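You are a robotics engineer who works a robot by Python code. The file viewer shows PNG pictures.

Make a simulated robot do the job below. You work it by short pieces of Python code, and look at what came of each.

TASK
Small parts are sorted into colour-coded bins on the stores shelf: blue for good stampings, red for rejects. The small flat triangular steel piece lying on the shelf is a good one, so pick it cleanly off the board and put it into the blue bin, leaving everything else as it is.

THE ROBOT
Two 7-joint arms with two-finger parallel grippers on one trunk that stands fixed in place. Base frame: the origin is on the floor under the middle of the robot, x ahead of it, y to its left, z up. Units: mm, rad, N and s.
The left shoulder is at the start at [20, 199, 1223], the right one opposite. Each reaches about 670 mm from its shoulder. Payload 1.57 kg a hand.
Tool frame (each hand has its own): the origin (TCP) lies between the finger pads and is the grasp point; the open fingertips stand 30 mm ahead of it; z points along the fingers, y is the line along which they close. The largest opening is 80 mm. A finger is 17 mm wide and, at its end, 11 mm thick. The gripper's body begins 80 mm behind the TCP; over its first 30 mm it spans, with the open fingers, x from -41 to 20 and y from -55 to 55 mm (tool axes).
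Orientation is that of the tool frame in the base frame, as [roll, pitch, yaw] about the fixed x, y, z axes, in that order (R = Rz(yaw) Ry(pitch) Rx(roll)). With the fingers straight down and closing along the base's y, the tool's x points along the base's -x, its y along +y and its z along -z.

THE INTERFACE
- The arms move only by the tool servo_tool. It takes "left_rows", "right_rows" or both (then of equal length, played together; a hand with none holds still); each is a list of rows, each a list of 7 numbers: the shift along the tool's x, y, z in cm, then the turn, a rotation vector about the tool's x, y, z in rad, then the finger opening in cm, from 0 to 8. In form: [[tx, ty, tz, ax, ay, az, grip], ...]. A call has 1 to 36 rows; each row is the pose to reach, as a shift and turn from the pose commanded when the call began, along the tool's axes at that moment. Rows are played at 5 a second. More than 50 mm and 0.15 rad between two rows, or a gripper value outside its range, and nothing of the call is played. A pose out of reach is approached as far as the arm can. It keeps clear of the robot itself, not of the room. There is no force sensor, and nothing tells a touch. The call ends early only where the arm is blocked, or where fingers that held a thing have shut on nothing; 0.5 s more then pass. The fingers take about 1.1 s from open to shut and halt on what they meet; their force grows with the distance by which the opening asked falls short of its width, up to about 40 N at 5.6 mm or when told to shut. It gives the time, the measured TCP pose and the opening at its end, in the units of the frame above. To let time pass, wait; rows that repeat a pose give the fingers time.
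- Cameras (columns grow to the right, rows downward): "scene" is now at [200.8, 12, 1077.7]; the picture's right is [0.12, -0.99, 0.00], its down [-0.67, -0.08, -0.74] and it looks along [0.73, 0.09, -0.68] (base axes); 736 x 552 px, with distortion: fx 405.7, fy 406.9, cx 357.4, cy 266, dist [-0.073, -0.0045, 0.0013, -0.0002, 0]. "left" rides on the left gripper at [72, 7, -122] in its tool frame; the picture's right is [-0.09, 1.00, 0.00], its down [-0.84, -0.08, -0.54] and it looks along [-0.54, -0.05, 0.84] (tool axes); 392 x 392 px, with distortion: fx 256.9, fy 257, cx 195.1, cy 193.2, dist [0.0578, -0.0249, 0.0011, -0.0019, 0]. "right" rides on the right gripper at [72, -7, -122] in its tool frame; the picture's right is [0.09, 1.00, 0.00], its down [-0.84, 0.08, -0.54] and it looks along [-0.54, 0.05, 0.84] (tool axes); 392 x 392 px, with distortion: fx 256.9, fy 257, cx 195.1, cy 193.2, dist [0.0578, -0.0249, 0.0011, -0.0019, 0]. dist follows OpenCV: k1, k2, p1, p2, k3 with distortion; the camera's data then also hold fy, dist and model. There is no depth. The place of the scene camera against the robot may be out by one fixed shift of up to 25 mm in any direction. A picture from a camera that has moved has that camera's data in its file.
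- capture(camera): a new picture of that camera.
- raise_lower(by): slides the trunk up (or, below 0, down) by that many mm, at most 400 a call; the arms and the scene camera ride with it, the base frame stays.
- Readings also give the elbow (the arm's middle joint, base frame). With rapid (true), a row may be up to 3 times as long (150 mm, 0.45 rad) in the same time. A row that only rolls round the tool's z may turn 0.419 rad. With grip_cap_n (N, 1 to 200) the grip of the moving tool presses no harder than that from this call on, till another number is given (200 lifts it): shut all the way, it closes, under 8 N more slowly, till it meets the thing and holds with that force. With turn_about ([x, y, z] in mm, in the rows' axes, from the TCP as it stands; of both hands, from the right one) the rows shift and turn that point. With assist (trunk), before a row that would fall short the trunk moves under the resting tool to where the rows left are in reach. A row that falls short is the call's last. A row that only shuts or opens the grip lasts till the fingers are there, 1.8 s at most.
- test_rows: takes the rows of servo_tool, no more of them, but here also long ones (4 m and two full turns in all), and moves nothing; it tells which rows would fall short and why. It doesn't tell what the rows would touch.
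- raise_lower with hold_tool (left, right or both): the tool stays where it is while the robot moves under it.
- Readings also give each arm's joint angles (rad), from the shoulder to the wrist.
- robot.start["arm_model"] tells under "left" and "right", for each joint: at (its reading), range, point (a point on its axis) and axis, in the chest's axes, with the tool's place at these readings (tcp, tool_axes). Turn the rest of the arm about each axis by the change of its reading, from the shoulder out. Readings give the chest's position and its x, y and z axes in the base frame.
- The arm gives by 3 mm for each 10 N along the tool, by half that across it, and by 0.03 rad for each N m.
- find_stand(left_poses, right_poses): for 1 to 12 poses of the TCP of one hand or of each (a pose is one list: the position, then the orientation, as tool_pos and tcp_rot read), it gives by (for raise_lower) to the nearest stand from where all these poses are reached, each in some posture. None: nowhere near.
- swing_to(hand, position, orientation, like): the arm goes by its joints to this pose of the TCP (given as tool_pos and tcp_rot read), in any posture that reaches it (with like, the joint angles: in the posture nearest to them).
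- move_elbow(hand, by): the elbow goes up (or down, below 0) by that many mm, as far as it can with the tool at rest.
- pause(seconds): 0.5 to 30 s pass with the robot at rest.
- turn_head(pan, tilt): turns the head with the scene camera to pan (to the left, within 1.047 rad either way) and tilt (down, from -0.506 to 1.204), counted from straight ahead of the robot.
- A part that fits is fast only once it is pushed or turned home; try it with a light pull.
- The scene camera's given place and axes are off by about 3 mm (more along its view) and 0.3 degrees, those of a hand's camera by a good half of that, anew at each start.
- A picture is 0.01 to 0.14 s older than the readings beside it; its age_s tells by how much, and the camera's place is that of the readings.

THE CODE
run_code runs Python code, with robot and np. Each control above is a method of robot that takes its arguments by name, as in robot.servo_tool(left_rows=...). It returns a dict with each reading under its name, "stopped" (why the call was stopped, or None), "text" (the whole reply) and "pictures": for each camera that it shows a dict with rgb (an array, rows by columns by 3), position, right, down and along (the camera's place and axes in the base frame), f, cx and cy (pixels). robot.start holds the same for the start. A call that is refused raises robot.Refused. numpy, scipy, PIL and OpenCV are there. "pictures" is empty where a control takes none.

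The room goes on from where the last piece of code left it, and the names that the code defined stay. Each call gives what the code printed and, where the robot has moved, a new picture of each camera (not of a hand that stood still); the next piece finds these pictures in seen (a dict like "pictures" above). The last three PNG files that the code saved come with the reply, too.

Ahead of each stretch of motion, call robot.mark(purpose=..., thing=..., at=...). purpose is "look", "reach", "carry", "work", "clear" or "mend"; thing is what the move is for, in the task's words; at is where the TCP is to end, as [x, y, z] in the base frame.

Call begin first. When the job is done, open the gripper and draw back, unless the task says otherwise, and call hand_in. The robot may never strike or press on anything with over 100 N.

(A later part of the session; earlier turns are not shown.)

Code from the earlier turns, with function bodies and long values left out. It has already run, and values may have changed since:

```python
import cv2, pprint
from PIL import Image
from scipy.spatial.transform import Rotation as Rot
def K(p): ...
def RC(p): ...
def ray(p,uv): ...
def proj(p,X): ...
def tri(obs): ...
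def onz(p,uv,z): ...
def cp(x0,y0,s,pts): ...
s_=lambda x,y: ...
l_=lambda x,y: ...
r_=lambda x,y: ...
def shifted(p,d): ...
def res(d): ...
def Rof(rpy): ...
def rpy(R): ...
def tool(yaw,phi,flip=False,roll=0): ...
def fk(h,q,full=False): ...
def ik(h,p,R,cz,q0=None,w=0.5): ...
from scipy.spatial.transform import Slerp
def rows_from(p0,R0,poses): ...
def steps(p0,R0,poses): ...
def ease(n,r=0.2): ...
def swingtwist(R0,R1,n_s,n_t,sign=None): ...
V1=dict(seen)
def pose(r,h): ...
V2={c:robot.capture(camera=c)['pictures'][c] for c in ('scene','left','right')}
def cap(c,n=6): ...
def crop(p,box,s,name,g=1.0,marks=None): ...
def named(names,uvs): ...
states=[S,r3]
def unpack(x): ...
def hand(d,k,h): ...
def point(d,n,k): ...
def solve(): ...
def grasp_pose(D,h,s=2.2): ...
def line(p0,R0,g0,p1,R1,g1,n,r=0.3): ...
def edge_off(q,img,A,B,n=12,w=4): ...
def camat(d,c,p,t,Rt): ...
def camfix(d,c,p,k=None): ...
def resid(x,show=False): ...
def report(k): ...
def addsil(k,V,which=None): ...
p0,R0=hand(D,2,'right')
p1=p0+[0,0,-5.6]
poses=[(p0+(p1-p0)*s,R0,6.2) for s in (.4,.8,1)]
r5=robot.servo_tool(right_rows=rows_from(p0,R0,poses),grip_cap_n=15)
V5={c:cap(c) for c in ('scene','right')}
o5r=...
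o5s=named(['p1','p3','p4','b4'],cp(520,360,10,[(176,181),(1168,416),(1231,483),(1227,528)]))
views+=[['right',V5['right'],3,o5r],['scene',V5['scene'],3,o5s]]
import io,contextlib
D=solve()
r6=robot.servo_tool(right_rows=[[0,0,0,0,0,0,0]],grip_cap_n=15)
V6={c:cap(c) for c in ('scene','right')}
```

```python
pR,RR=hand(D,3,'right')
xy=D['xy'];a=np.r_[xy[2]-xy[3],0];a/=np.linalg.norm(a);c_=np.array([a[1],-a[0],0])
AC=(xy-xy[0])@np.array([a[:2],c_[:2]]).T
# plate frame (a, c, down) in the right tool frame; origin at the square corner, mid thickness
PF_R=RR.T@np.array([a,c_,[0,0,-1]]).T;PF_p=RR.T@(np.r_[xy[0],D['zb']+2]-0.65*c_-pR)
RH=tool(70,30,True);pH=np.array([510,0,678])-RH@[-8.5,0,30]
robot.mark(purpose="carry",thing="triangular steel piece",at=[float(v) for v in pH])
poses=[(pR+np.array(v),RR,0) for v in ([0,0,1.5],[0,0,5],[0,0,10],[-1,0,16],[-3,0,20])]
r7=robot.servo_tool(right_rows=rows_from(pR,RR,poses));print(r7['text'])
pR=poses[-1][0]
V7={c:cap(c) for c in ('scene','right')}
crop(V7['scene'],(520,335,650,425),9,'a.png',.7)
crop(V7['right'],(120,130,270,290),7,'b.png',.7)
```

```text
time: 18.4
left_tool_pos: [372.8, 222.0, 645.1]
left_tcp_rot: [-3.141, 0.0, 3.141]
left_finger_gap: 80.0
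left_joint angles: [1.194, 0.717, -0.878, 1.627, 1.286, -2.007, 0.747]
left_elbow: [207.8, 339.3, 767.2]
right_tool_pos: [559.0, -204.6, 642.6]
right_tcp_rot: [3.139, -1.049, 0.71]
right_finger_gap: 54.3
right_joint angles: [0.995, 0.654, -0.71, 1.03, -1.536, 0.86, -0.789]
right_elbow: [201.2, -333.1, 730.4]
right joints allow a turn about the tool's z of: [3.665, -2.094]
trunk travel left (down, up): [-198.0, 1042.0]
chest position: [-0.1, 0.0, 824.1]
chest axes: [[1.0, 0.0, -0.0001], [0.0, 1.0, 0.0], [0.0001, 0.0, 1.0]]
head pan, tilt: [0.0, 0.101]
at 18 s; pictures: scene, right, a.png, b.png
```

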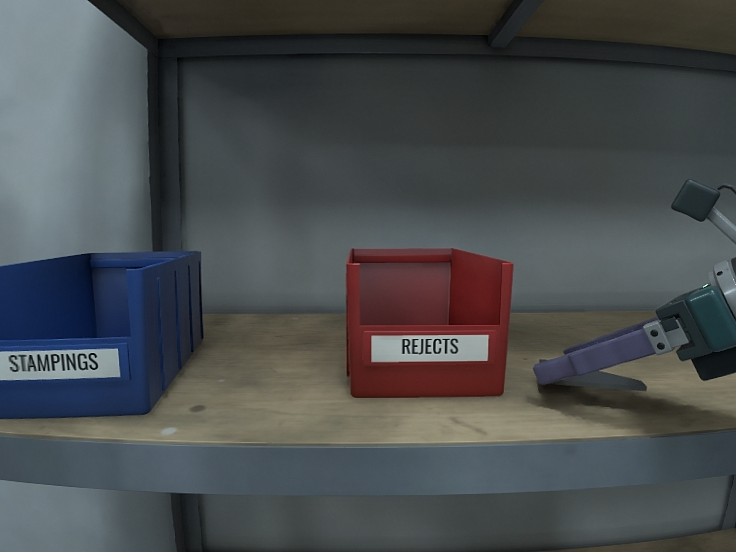

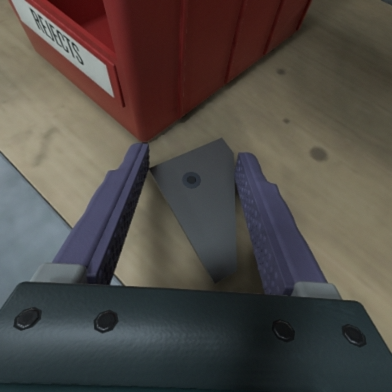

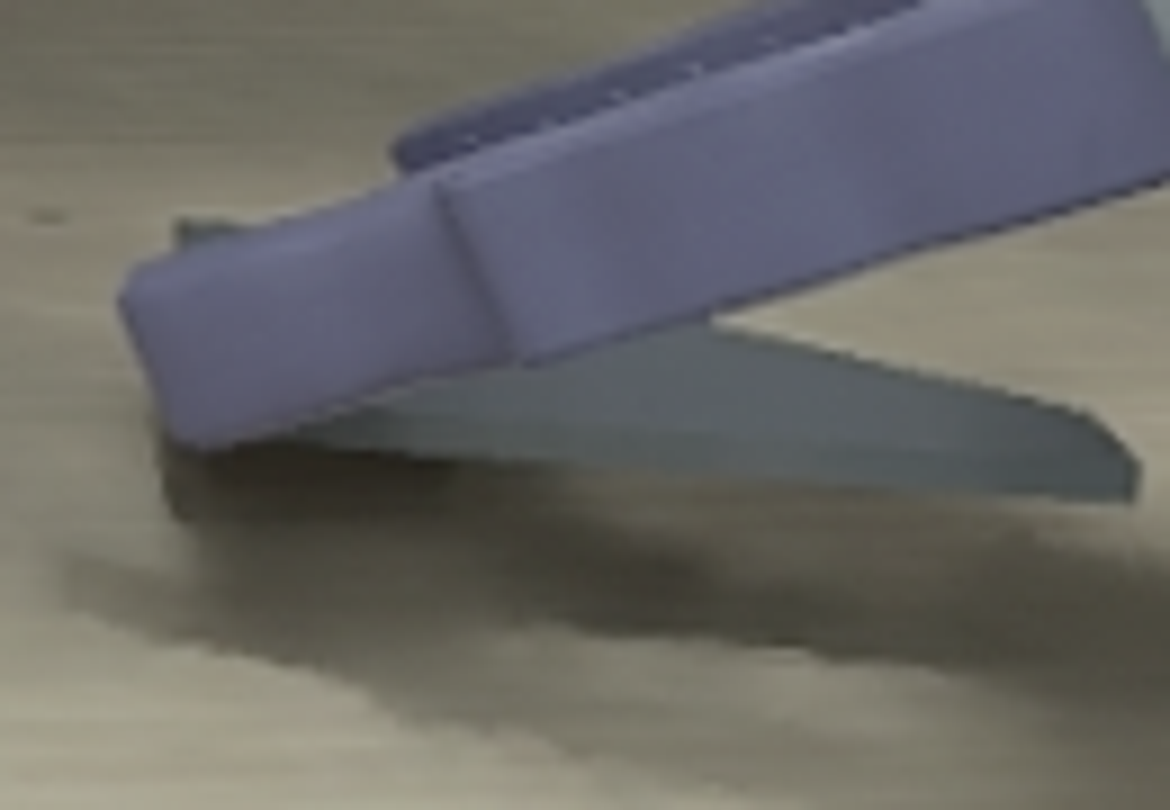

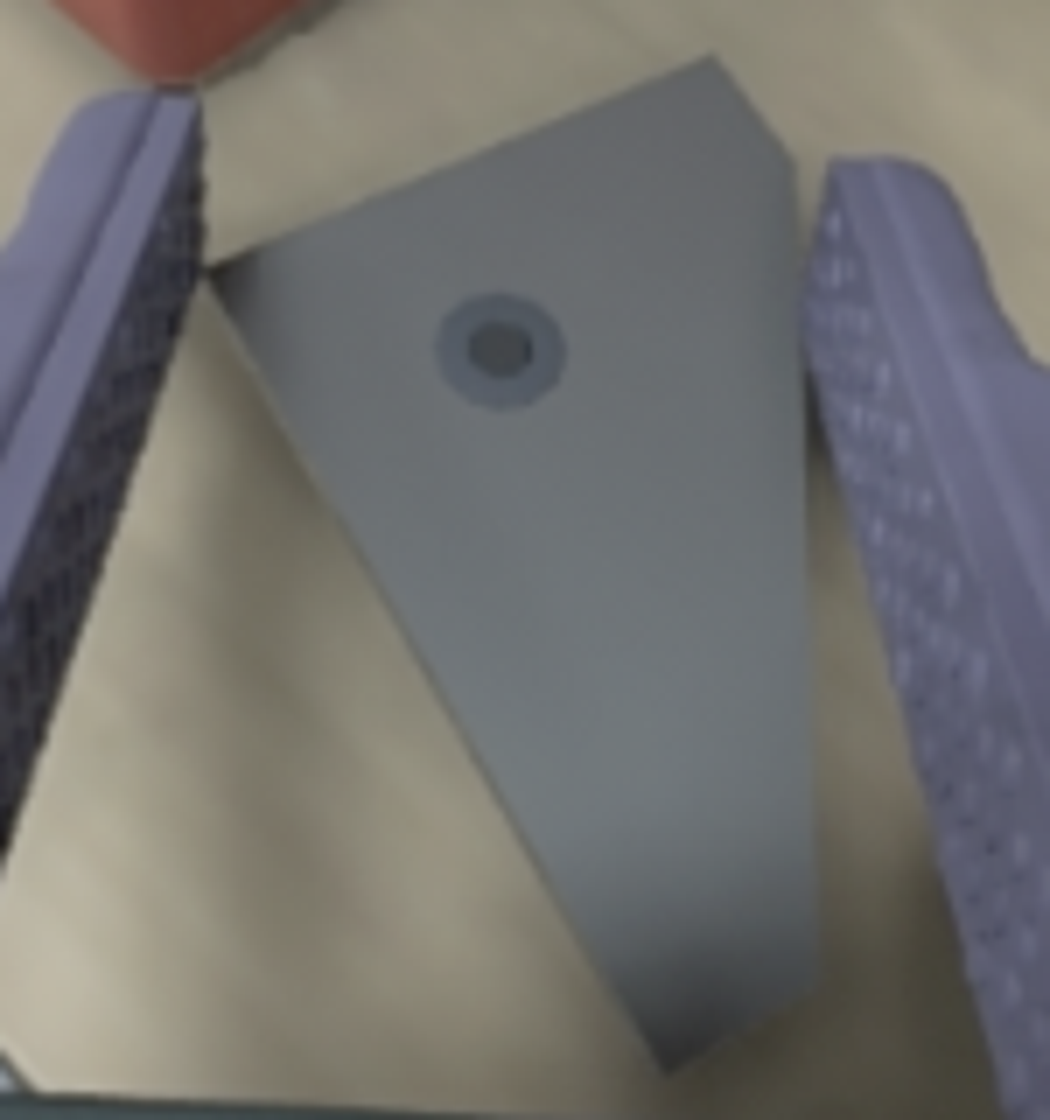

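```python
def boxpts(x,y,z,st=6):
    g=[np.linspace(l,h,max(2,int(abs(h-l)/st)+1)) for l,h in (x,y,z)];G=np.array(np.meshgrid(*g)).reshape(3,-1).T
    m=np.zeros(len(G),bool)
    for i,(l,h) in enumerate((x,y,z)): m|=np.isclose(G[:,i],l)|np.isclose(G[:,i],h)
    return G[m]
sph=np.random.default_rng(0).normal(size=(400,3));sph/=np.linalg.norm(sph,axis=1)[:,None]
th=np.linspace(0,2*np.pi,30)
def handpts(g,rail=55):
    g=g/2;L=[]
    for s in(-1,1): L+=[boxpts((-8.5,8.5),(s*g,s*(g+11)),(0,30),4),boxpts((-8.5,8.5),(s*g,s*(g+15)),(-65,0),4),boxpts((-10,10),(s*g,s*(g+15)),(-90,-65),4)]
    L+=[boxpts((-41,20),(-rail,rail),(-125,-80)),boxpts((55,100),(-28,28),(-155,-108)),sph*55+[0,0,-210]]
    L+=[np.c_[42*np.cos(th),42*np.sin(th),np.full(30,z)] for z in(-120,-140,-160)]
    return np.vstack(L)
def sdbox(X,lo,hi):
    d=np.maximum(np.array(lo)-X,X-np.array(hi));return (np.linalg.norm(np.maximum(d,0),axis=1)+np.minimum(d.max(1),0)).min()
B=D['X'];bo=(B['blueFRtop']+B['blueFLtop'])/2;bu=(B['blueBRtop']+B['blueBLtop'])/2-bo;bu[2]=0;bl=np.linalg.norm(bu);bu/=bl;bo[2]=D['zb']
BR=np.array([bu,[-bu[1],bu[0],0],[0,0,1]]).T
print(bo,bl,np.degrees(np.arctan2(bu[1],bu[0])),{n:(B[n]-bo)@BR for n in B if n.startswith('blue')})
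def clear(X):
    Y=(X-bo)@BR
    return dict(board=sdbox(X,[493,-750,555],[940,345,D['zb']]),red=sdbox(X,[574,-147,598],[812,5,724]),post=sdbox(X,[488,305,0],[535,350,2000]),
      lip=sdbox(Y,[-3,-74,0],[4,74,73]),sideL=min(sdbox(Y,[0,70,0],[230,75,125]),sdbox(Y,[-1,62,0],[3,74,125])),sideR=min(sdbox(Y,[0,-75,0],[230,-70,125]),sdbox(Y,[-1,-74,0],[3,-62,125])))
def pathclear(poses,extra=None,gap=None,rail=55):
    out={}
    for p,R,g in poses:
        H=handpts(max(10*g,4) if gap is None else gap,rail)
        if extra is not None: H=np.vstack([H,extra])
        for k,v in clear(p+H@R.T).items(): out[k]=round(float(min(out.get(k,1e9),v)),1)
    return out
plate=np.array([[*AC[i],z] for i in range(5) for z in(-2,2)])
# left tool in the plate frame
zL=np.array([-1,1,0])/2**.5;xL=np.array([-1,-1,0])/2**.5;LP_R=np.array([xL,np.cross(zL,xL),zL]).T;LP_p=np.array([-4,38,0])-30*zL
def left_for(p,R): return p+R@(PF_p+PF_R@LP_p),R@PF_R@LP_R
def bez(C,s):
    C=[np.array(c,float) for c in C]
    while len(C)>1: C=[C[i]*(1-s)+C[i+1]*s for i in range(len(C)-1)]
    return C[0]
def bezarc(C,ss):
    t=np.linspace(0,1,300);X=np.array([bez(C,u) for u in t]);L=np.r_[0,np.cumsum(np.linalg.norm(np.diff(X,axis=0),axis=1))]
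    return [bez(C,np.interp(s*L[-1],L,t)) for s in ss]
tipc=np.array([-8.5,0,30]);c0=pR+RR@tipc
RH=tool(68,30,True);cH=np.array([515,-10,682]);pH=cH-RH@tipc
n=24;ss=ease(n,.25);sl=Slerp([0,1],Rot.from_matrix([RR,RH]))
posesR=[]
for s,cc in zip(ss,bezarc([c0,[505,-215,660],[512,-170,682],cH],ss)):
    R=sl(min(1,s**1.8)).as_matrix();posesR.append((cc-R@tipc,R,0))
pLg,RLg=left_for(pH,RH);pLpre=pLg-50*RLg[:,2];print(pLg,RLg)
pL,RL=pose(r7,'left')
posesL=[(p,swingtwist(RL,RLg,s,s),max(2.4,8-0.4*(i+1))) for i,(s,p) in enumerate(zip(ss,bezarc([pL,[410,130,665],pLpre],ss)))]
print(steps(pR,RR,posesR),steps(pL,RL,posesL))
print(pathclear(posesR,PF_p+plate@PF_R.T,54.3));print(pathclear(posesL))
rowsR,rowsL=rows_from(pR,RR,posesR),rows_from(pL,RL,posesL)
print(robot.test_rows(right_rows=rowsR+[rowsR[-1]],left_rows=rowsL+rows_from(pL,RL,[(pLg,RLg,2.4)]))['text'])
byaw=np.degrees(np.arctan2(bu[1],bu[0]))
RB=tool(byaw,45,True);pB=bo+BR@[82,0,21]-30*RB[:,2]
for h,ps,q in (('right',posesR,r7['right_joint angles']),('left',posesL+[(pLg,RLg,0)]+line(pLg,RLg,0,pB+[-60,-10,150],RB,0,10)+[(pB,RB,0)],r7['left_joint angles'])):
    for i,(p,R,g) in enumerate(ps):
        q,e=ik(h,p,R,824,q);w=p-210*R[:,2]
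        if i%3==2: print(h,q,round(e,1),fk(h,q,True)[2][3]+[0,0,824],w,round(np.linalg.norm(w-[20,199 if h=='left' else -199,824])))
```

```text
[526.54 241.53 598.68] 231.54517976432237 9.65156430074577 {'blueFRtop': array([ -0.17, -72.84, 122.17]), 'blueFRtopin': array([ -1.31, -62.99, 123.35]), 'blueFLtop': array([  0.17,  72.84, 123.11]), 'blueBRtop': array([230.35, -73.78, 122.94]), 'blueBLtop': array([232.74,  73.78, 121.  ]), 'bluelipL': array([ 1.26, 63.31, 68.74])}
[510.78   7.63 684.17] [[-0.92 -0.    0.39]
 [-0.39 -0.   -0.92]
 [ 0.   -1.    0.  ]]
(np.float64(13.565373161947857), 0.040660955668376686) (np.float64(11.733615670300221), 0.09003338761113769)
{'board': 20.3, 'red': 20.1, 'post': 292.9, 'lip': 160.0, 'sideL': 292.1, 'sideR': 159.1}
{'board': 30.3, 'red': 67.6, 'post': 42.1, 'lip': 44.1, 'sideL': 63.4, 'sideR': 45.9}
every row is in reach
right [ 0.96  0.7  -0.71  1.12 -1.54  0.85 -0.74] 0.0 [ 190.04 -341.03  730.23] [ 411.02 -325.62  750.43] 418
right [ 0.92  0.82 -0.69  1.32 -1.54  0.86 -0.63] 0.0 [ 170.72 -363.23  733.52] [ 388.12 -331.36  768.06] 395
right [ 0.92  0.88 -0.7   1.5  -1.57  0.89 -0.49] 0.0 [ 163.45 -372.78  739.78] [ 372.18 -315.47  790.96] 372
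right [ 0.97  0.81 -0.73  1.53 -1.6   0.92 -0.45] 0.0 [ 177.35 -360.78  740.69] [ 377.78 -286.    801.59] 369
right [ 1.04  0.7  -0.77  1.46 -1.6   0.97 -0.49] 0.0 [ 196.62 -339.86  741.29] [ 392.43 -256.89  806.43] 377
right [ 1.1   0.57 -0.79  1.33 -1.55  1.02 -0.6 ] 0.0 [ 217.07 -311.83  744.52] [ 412.96 -228.25  808.65] 394
right [ 1.16  0.45 -0.81  1.17 -1.51  1.08 -0.73] 0.0 [ 232.3  -285.17  750.57] [ 431.81 -206.31  809.29] 412
right [ 1.18  0.4  -0.81  1.11 -1.49  1.1  -0.79] 0.0 [ 237.26 -274.88  753.77] [ 438.73 -198.77  809.36] 419
left [ 1.18  0.72 -0.85  1.63  1.31 -1.97  0.76] 0.0 [203.98 342.88 766.27] [370.83 226.83 856.37] 353
left [ 1.11  0.74 -0.75  1.66  1.36 -1.83  0.8 ] 0.0 [197.15 347.51 757.34] [366.11 240.83 854.8 ] 350
left [ 1.    0.75 -0.63  1.66  1.43 -1.63  0.82] 0.0 [187.67 350.17 740.83] [363.34 257.35 840.57] 349
left [ 0.87  0.71 -0.53  1.64  1.49 -1.42  0.79] 0.0 [179.6  345.66 719.58] [365.64 268.62 813.81] 353
left [ 0.76  0.63 -0.44  1.56  1.56 -1.24  0.7 ] 0.0 [175.36 330.25 695.46] [373.92 272.   776.76] 364
left [ 0.69  0.48 -0.35  1.4   1.68 -1.11  0.51] 0.0 [177.45 301.05 673.38] [388.82 265.42 732.38] 386
left [ 0.69  0.33 -0.28  1.21  1.8  -1.08  0.31] 0.0 [185.22 270.25 664.24] [404.54 253.14 696.33] 409
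left [ 0.71  0.28 -0.25  1.12  1.85 -1.09  0.23] 0.0 [189.53 258.8  664.05] [410.66 247.58 684.09] 418
left [ 0.66  0.21 -0.28  1.23  1.73 -0.84  0.49] 0.0 [184.96 242.42 654.28] [402.26 208.65 686.99] 406
left [ 0.47 -0.12  0.1   1.9   0.44 -1.03  2.01] 0.0 [151.88 173.42 624.32] [324.15 199.89 762.47] 310
left [ 1.04 -0.25  0.27  1.68 -0.35 -1.69  2.77] 0.0 [234.57 146.18 728.64] [356.73 203.78 905.41] 346
left [ 1.02 -0.15  0.42  1.07 -0.37 -1.21  3.  ] 0.0 [235.55 173.45 720.06] [440.08 226.83 789.38] 422
at 18 s; pictures: scene
```

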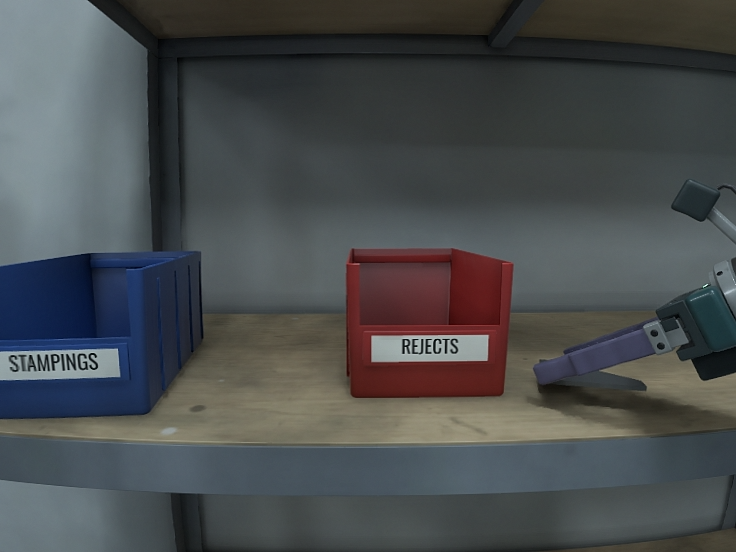

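```python
q=camfix(D,'scene',V1['scene']);p,R=hand(D,0,'right')
im=cv2.resize(V1['scene']['rgb'][100:450,536:736],None,fx=3,fy=3,interpolation=cv2.INTER_CUBIC)
def drawbox(im,q,p,R,x,y,z,o,s,col):
    import itertools
    C=np.array(list(itertools.product(x,y,z)),float);U=(proj(q,p+C@R.T)+.5-o)*s
    for i in range(8):
        for b in(1,2,4):
            if i&b==0: cv2.line(im,tuple(U[i].astype(int).tolist()),tuple(U[i|b].astype(int).tolist()),col,1)
drawbox(im,q,p,R,(-18,18),(-43,43),(-118,-80),[536,100],3,(255,255,0))
Image.fromarray(im).save('a.png')
q=camfix(D,'scene',V5['scene'],3);p,R=hand(D,3,'right')
im=cv2.resize(V5['scene']['rgb'][190:430,600:736],None,fx=5,fy=5,interpolation=cv2.INTER_CUBIC);im=(255*(im/255.)**.6).astype(np.uint8)
drawbox(im,q,p,R,(-18,18),(-43,43),(-118,-80),[600,190],5,(255,255,0));drawbox(im,q,p,R,(-41,-18),(-20,20),(-125,-90),[600,190],5,(255,0,0))
Image.fromarray(im).save('b.png')
Image.fromarray(V2['scene']['rgb']).resize((1472,1104),Image.BICUBIC).save('c.png')
def setgrip(gam,tip):
    global LP_R,LP_p
    g=np.radians(gam);zL=np.array([-np.cos(g),np.sin(g),0]);xL=np.array([-np.sin(g),-np.cos(g),0]);LP_R=np.array([xL,np.cross(zL,xL),zL]).T;LP_p=np.r_[tip,0]-30*zL
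def place_pose(incl,psi,u,v,h=3):
    # plate with its long edge level on the bin floor, leaning to the right
    i=np.radians(incl);a=np.array([-1,0,0.]);c=np.array([0,np.cos(i),-np.sin(i)]);Rp=np.array([a,c,np.cross(a,c)]).T
    R=Rp@LP_R;yaw=np.arctan2(R[1,2],R[0,2]);R=Rot.from_rotvec([0,0,np.radians(byaw+psi)-yaw]).as_matrix()@R
    pl=(plate-LP_p)@LP_R;p=bo+BR@[u,v,0]-30*R[:,2];p[2]+=D['zb']+h-(p+pl@R.T)[:,2].min();return p,R
for gam in (45,52):
  setgrip(gam,[-4,39]);pLg,RLg=left_for(pH,RH)
  for incl in (85,75,68,60):
    pB,RB=place_pose(incl,0,80,0)
    ch=[(pLg-50*RLg[:,2],RLg,2.4),(pLg,RLg,0),(pB-110*RB[:,2]+[0,0,20],RB,0),(pB,RB,0)]
    t=robot.test_rows(left_rows=rows_from(pL,RL,ch))['text']
    q=r7['left_joint angles'];prev=(pL,RL,0)
    for w in ch:
        for p,R,g in line(*prev,*w,6): q,e=ik('left',p,R,824,q)
        prev=w
    print(gam,incl,'pitch',np.degrees(np.arcsin(-RB[2,2])).round(),q,round(e,1),t[:200])
```

```text
45 85 pitch 45.0 [ 1.01 -0.18  0.46  1.1  -0.4  -1.21  2.85] 0.0 left hand would fall short: row 3 (row 3: the arm is stretched; short by 208.0 mm and 3.7 rad; another posture of the arm reaches the last pose; with assist the robot looks for a place from which the 
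45 75 pitch 43.0 [ 0.95 -0.13  0.34  1.14 -0.3  -1.21  2.67] 0.0 every row is in reach
45 68 pitch 41.0 [ 0.9  -0.1   0.28  1.19 -0.25 -1.19  2.55] 0.0 every row is in reach
45 60 pitch 38.0 [ 0.84 -0.09  0.23  1.25 -0.22 -1.14  2.41] 0.0 every row is in reach
52 85 pitch 52.0 [ 1.16 -0.11  0.45  0.86 -0.42 -1.26  2.9 ] 0.0 left hand would fall short: row 3, 4 (row 3: the arm is stretched; short by 198.0 mm and 3.438 rad; another posture of the arm reaches the last pose; with assist the robot looks for a place from which
52 75 pitch 50.0 [ 1.08 -0.07  0.31  0.94 -0.3  -1.28  2.68] 0.0 every row is in reach
52 68 pitch 47.0 [ 1.01 -0.05  0.24  1.03 -0.24 -1.27  2.53] 0.0 every row is in reach
52 60 pitch 43.0 [ 0.93 -0.04  0.19  1.14 -0.19 -1.23  2.38] 0.0 every row is in reach
at 18 s; pictures: scene, a.png, b.png, c.png
```

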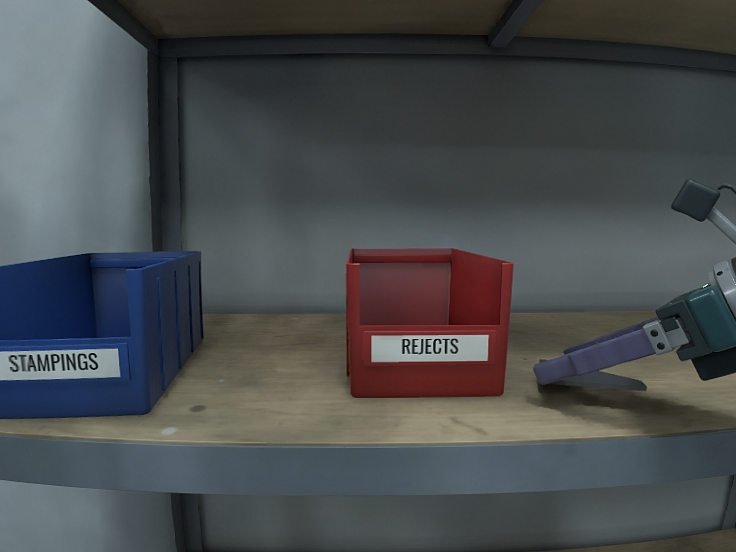

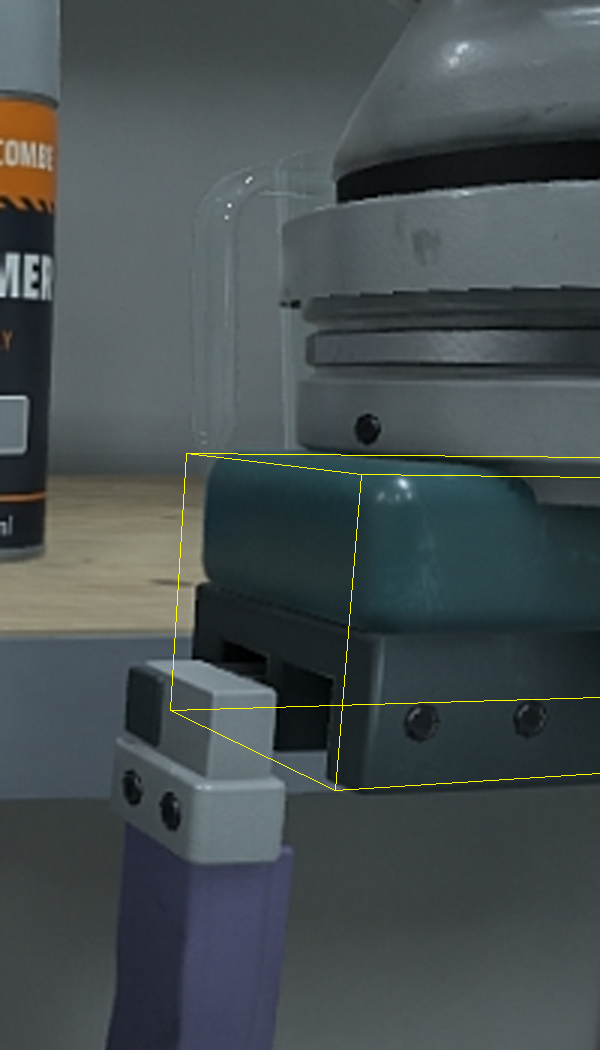

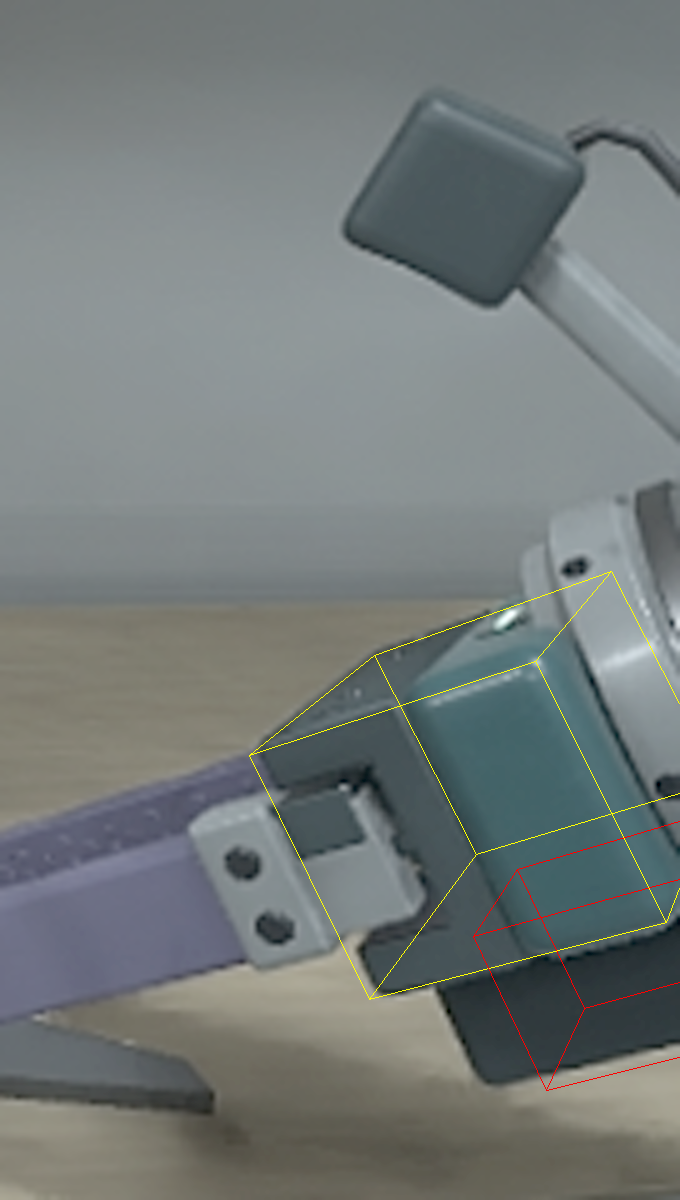

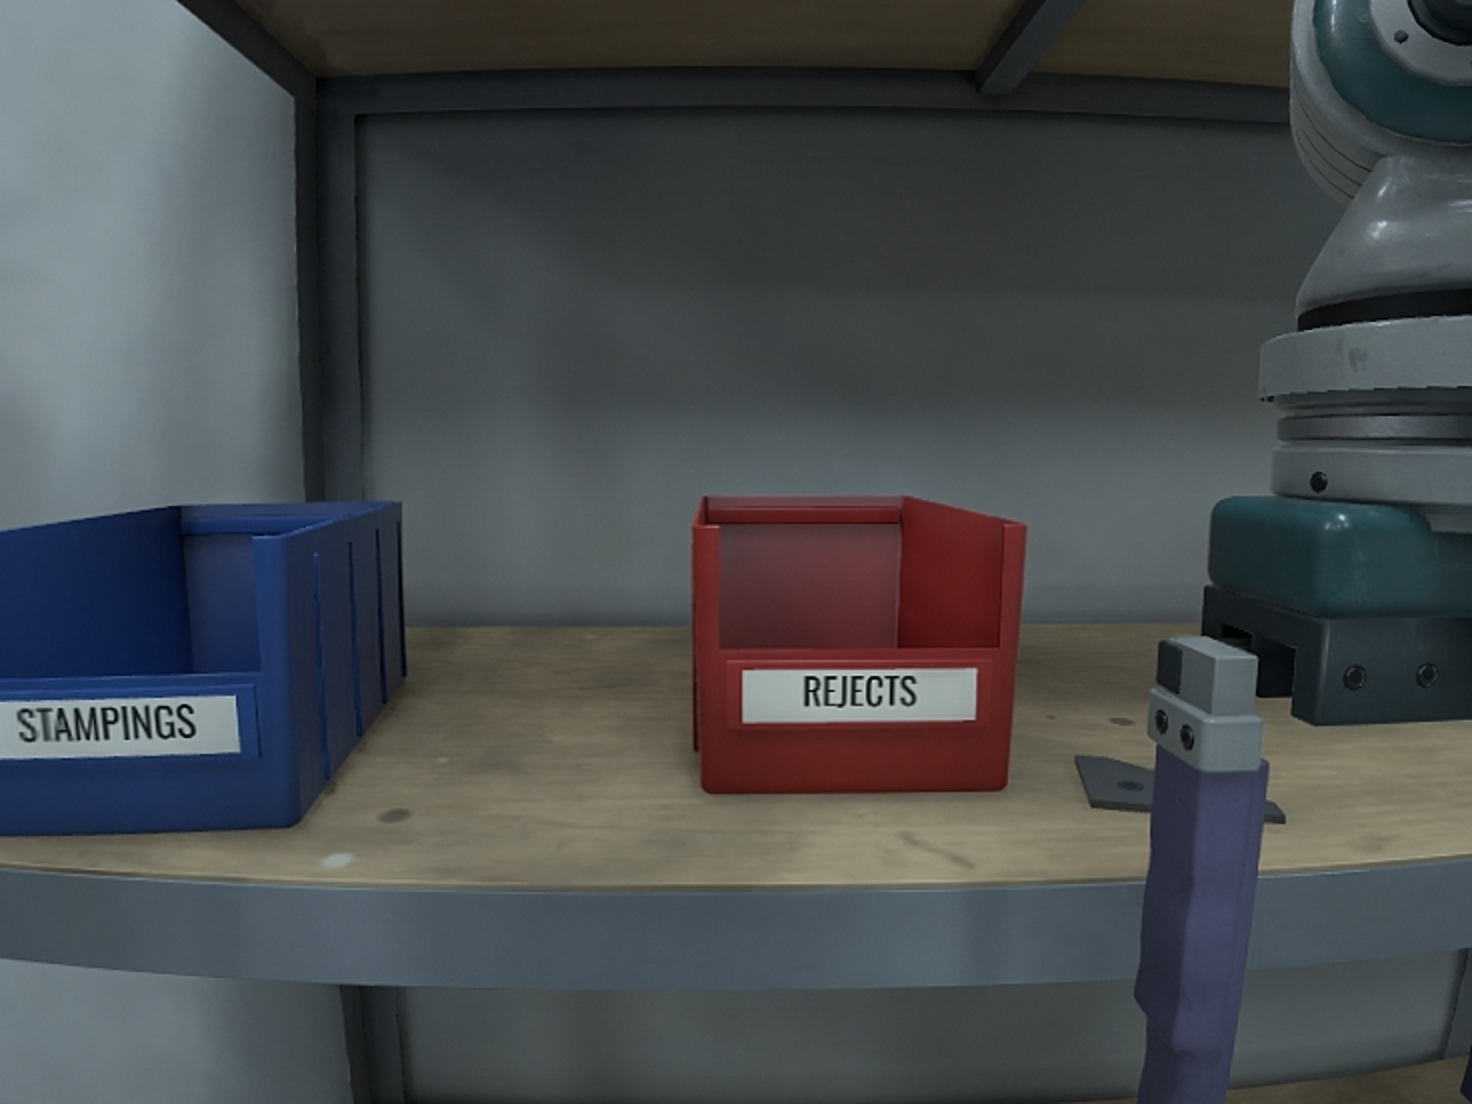

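```python
def handpts(g,rail=42):
    g=g/2;L=[]
    for s in(-1,1): L+=[boxpts((-8.5,8.5),(s*g,s*(g+11)),(0,30),4),boxpts((-8.5,8.5),(s*g,s*(g+15)),(-65,0),4),boxpts((-10,10),(s*g,s*(g+15)),(-90,-65),4)]
    L+=[boxpts((-20,20),(-42,42),(-120,-80)),boxpts((-41,-20),(-26,26),(-130,-80)),boxpts((55,100),(-28,28),(-155,-108)),sph*52+[0,0,-210]]
    L+=[np.c_[42*np.cos(th),42*np.sin(th),np.full(30,z)] for z in(-120,-140,-160)]
    return np.vstack(L)
setgrip(48,[-4,39]);pLg,RLg=left_for(pH,RH);pLpre=pLg-48*RLg[:,2]
n=22;ss=ease(n,.25);posesR=[]
for s,cc in zip(ss,bezarc([c0,[505,-215,660],[512,-170,682],cH],ss)):
    R=sl(min(1,s**1.8)).as_matrix();posesR.append((cc-R@tipc,R,0))
posesL=[(p,swingtwist(RL,RLg,s,s),max(2.0,8-0.4*(i+1))) for i,(s,p) in enumerate(zip(ss,bezarc([pL,[410,130,665],pLpre],ss)))]
print(pathclear(posesR,PF_p+plate@PF_R.T,54.3));print(pathclear(posesL))
rowsR,rowsL=rows_from(pR,RR,posesR),rows_from(pL,RL,posesL)
t=robot.test_rows(right_rows=rowsR,left_rows=rowsL)['text'];print(t)
if 'every row' in t:
    robot.mark(purpose="carry",thing="triangular steel piece",at=[float(v) for v in pH])
    r8=robot.servo_tool(right_rows=rowsR,left_rows=rowsL);print(r8['text'])
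    V8={c:cap(c) for c in ('scene','right','left')}
    crop(V8['scene'],(230,250,490,380),5,'a.png',.7)
    crop(V8['right'],(60,40,290,300),5,'b.png',.7)
    crop(V8['left'],(100,20,300,220),6,'c.png',.7)
```

```text
{'board': 20.4, 'red': 20.3, 'post': 292.9, 'lip': 160.0, 'sideL': 292.1, 'sideR': 159.1}
{'board': 47.9, 'red': 67.3, 'post': 59.3, 'lip': 52.1, 'sideL': 80.9, 'sideR': 53.9}
every row is in reach
time: 23.1
left_tool_pos: [489.7, 49.6, 684.5]
left_tcp_rot: [-1.571, 0.002, -2.697]
left_finger_gap: 19.9
left_joint angles: [0.67, 0.36, -0.38, 1.232, 1.932, -0.923, 0.26]
left_elbow: [184.2, 273.6, 661.1]
right_tool_pos: [506.2, -31.5, 704.3]
right_tcp_rot: [-3.137, -1.044, 1.181]
right_finger_gap: 54.3
right_joint angles: [1.182, 0.405, -0.817, 1.108, -1.485, 1.096, -0.782]
right_elbow: [236.6, -276.1, 754.5]
left joints allow a turn about the tool's z of: [3.316, -3.142]
right joints allow a turn about the tool's z of: [3.84, -2.094]
trunk travel left (down, up): [-198.0, 1042.0]
chest position: [-0.0, 0.0, 824.6]
chest axes: [[1.0, 0.0, 0.0], [0.0, 1.0, 0.0], [0.0, 0.0, 1.0]]
head pan, tilt: [0.0, 0.101]
at 23 s; pictures: scene, right, left, a.png, b.png, c.png
```

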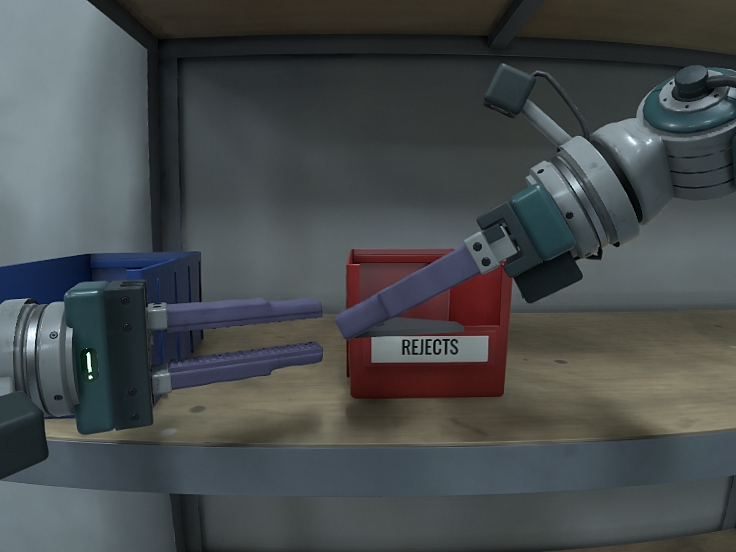

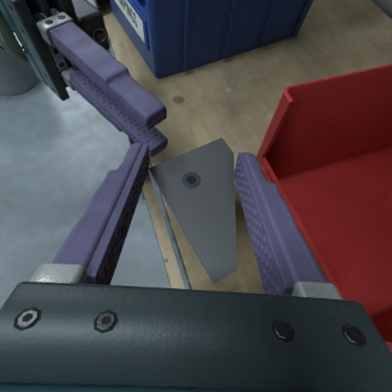

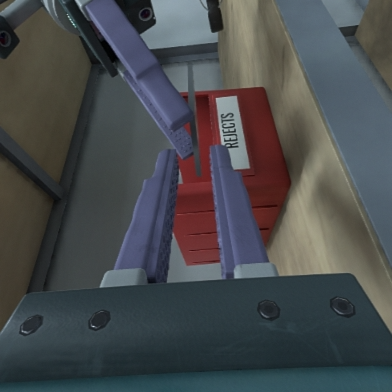

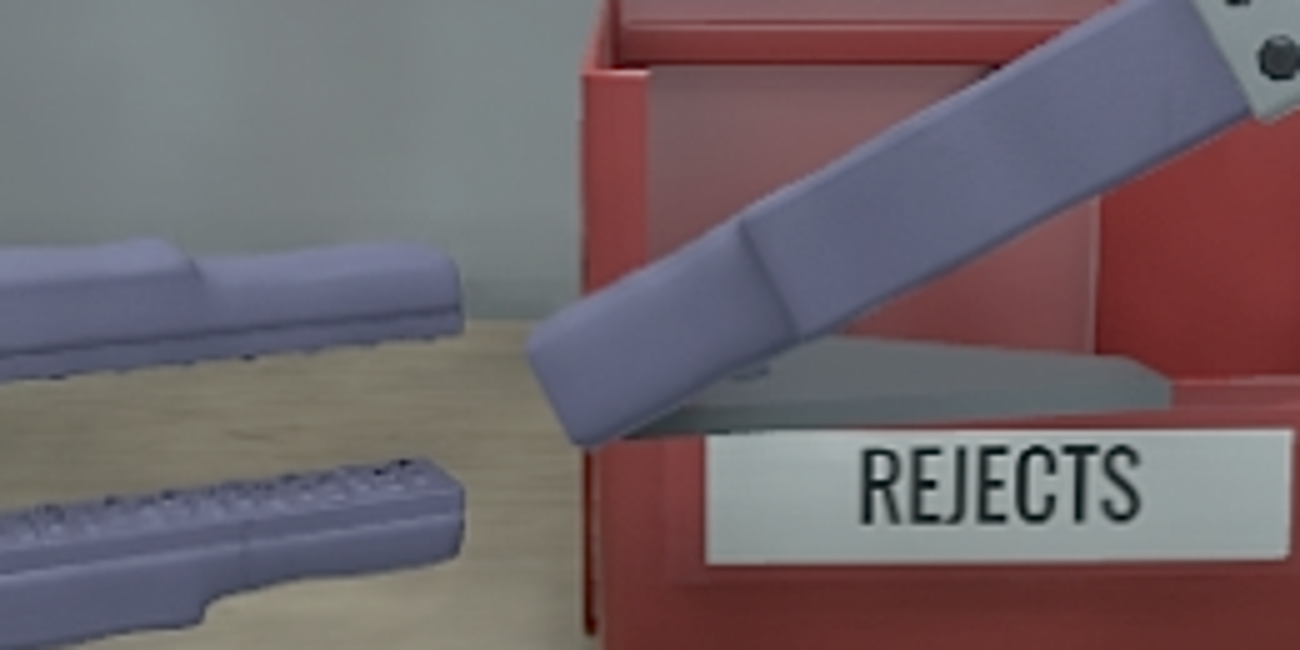

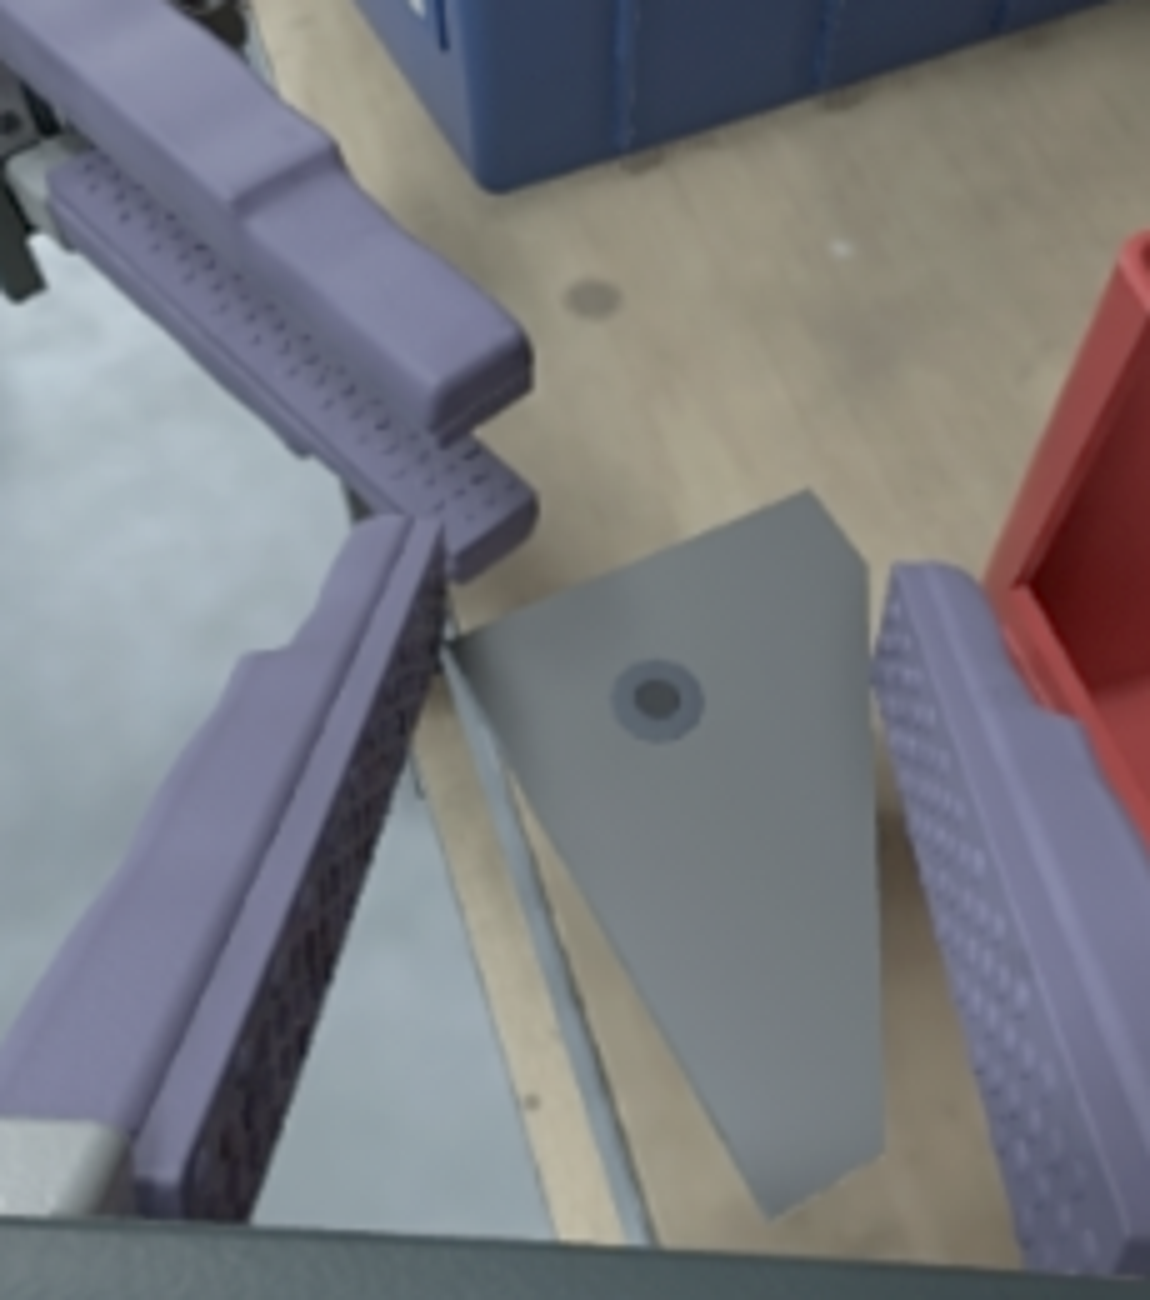

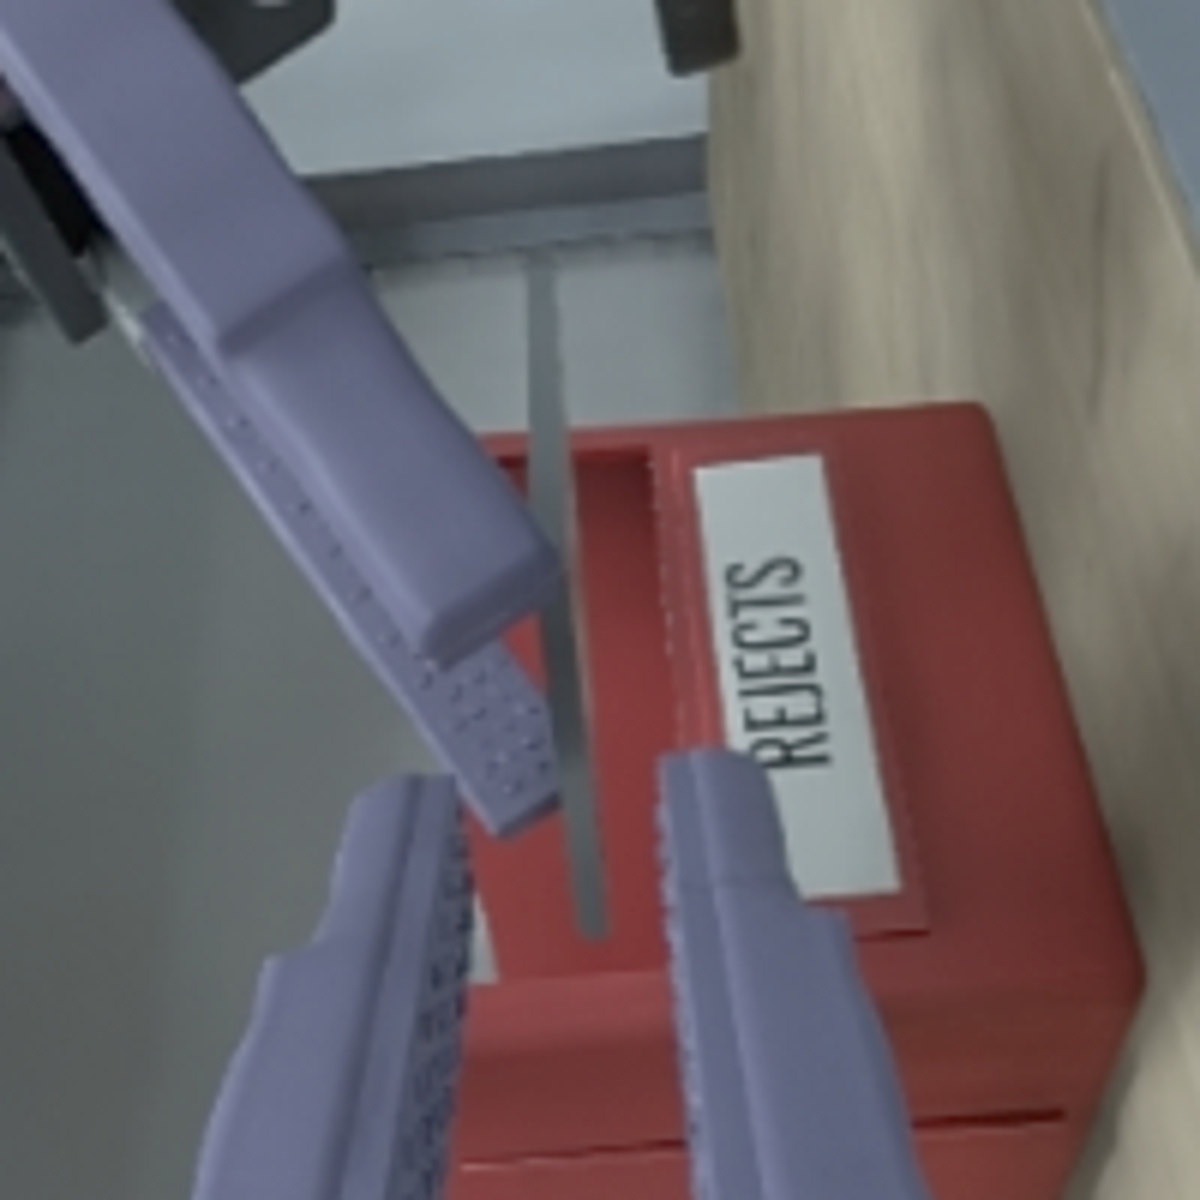

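```python
pR,RR=pH,RH;pL,RL=pLpre,RLg
print(pose(r8,'right')[0]-pR,pose(r8,'left')[0]-pL)
qL=camat(D,'left',V8['left'],pL,RL);qR=camat(D,'right',V8['right'],pR,RR);qS=camfix(D,'scene',V8['scene'])
PW=pR+(PF_p+plate@PF_R.T)@RR.T
LT=pL+np.array([[sx*8.2,sy*10.6,30] for sx in(1,-1) for sy in(-1,1)])@RL.T
RT=pR+np.array([[sx*8.2,sy*27.7,30] for sx in(1,-1) for sy in(-1,1)])@RR.T
print('left cam plate',(proj(qL,PW)+.5-[100,20])*6,'tips',(proj(qL,LT)+.5-[100,20])*6)
print('right cam tips',(proj(qR,LT)+.5-[60,40])*5)
M=np.vstack([PW,LT,RT])
crop(V8['scene'],(230,250,490,380),5,'a.png',.7,proj(qS,M))
crop(V8['right'],(110,80,250,200),9,'b.png',.7,proj(qR,M))
crop(V8['left'],(100,20,300,220),6,'c.png',.7,proj(qL,M))
```

```text
[-0.66 -1.35 -0.06] [ 0.21 -0.27  0.33]
left cam plate [[532.27 578.63]
 [568.9  575.23]
 [577.32 944.57]
 [606.68 942.18]
 [574.52 870.53]
 [602.56 868.18]
 [538.22 369.25]
 [564.96 366.58]
 [527.57 269.79]
 [555.58 266.91]] tips [[463.31 773.54]
 [663.71 756.12]
 [482.84 910.66]
 [672.71 894.96]]
right cam tips [[445.16 457.44]
 [457.45 557.38]
 [540.81 394.04]
 [543.15 497.21]]
at 23 s; pictures: a.png, b.png, c.png
```

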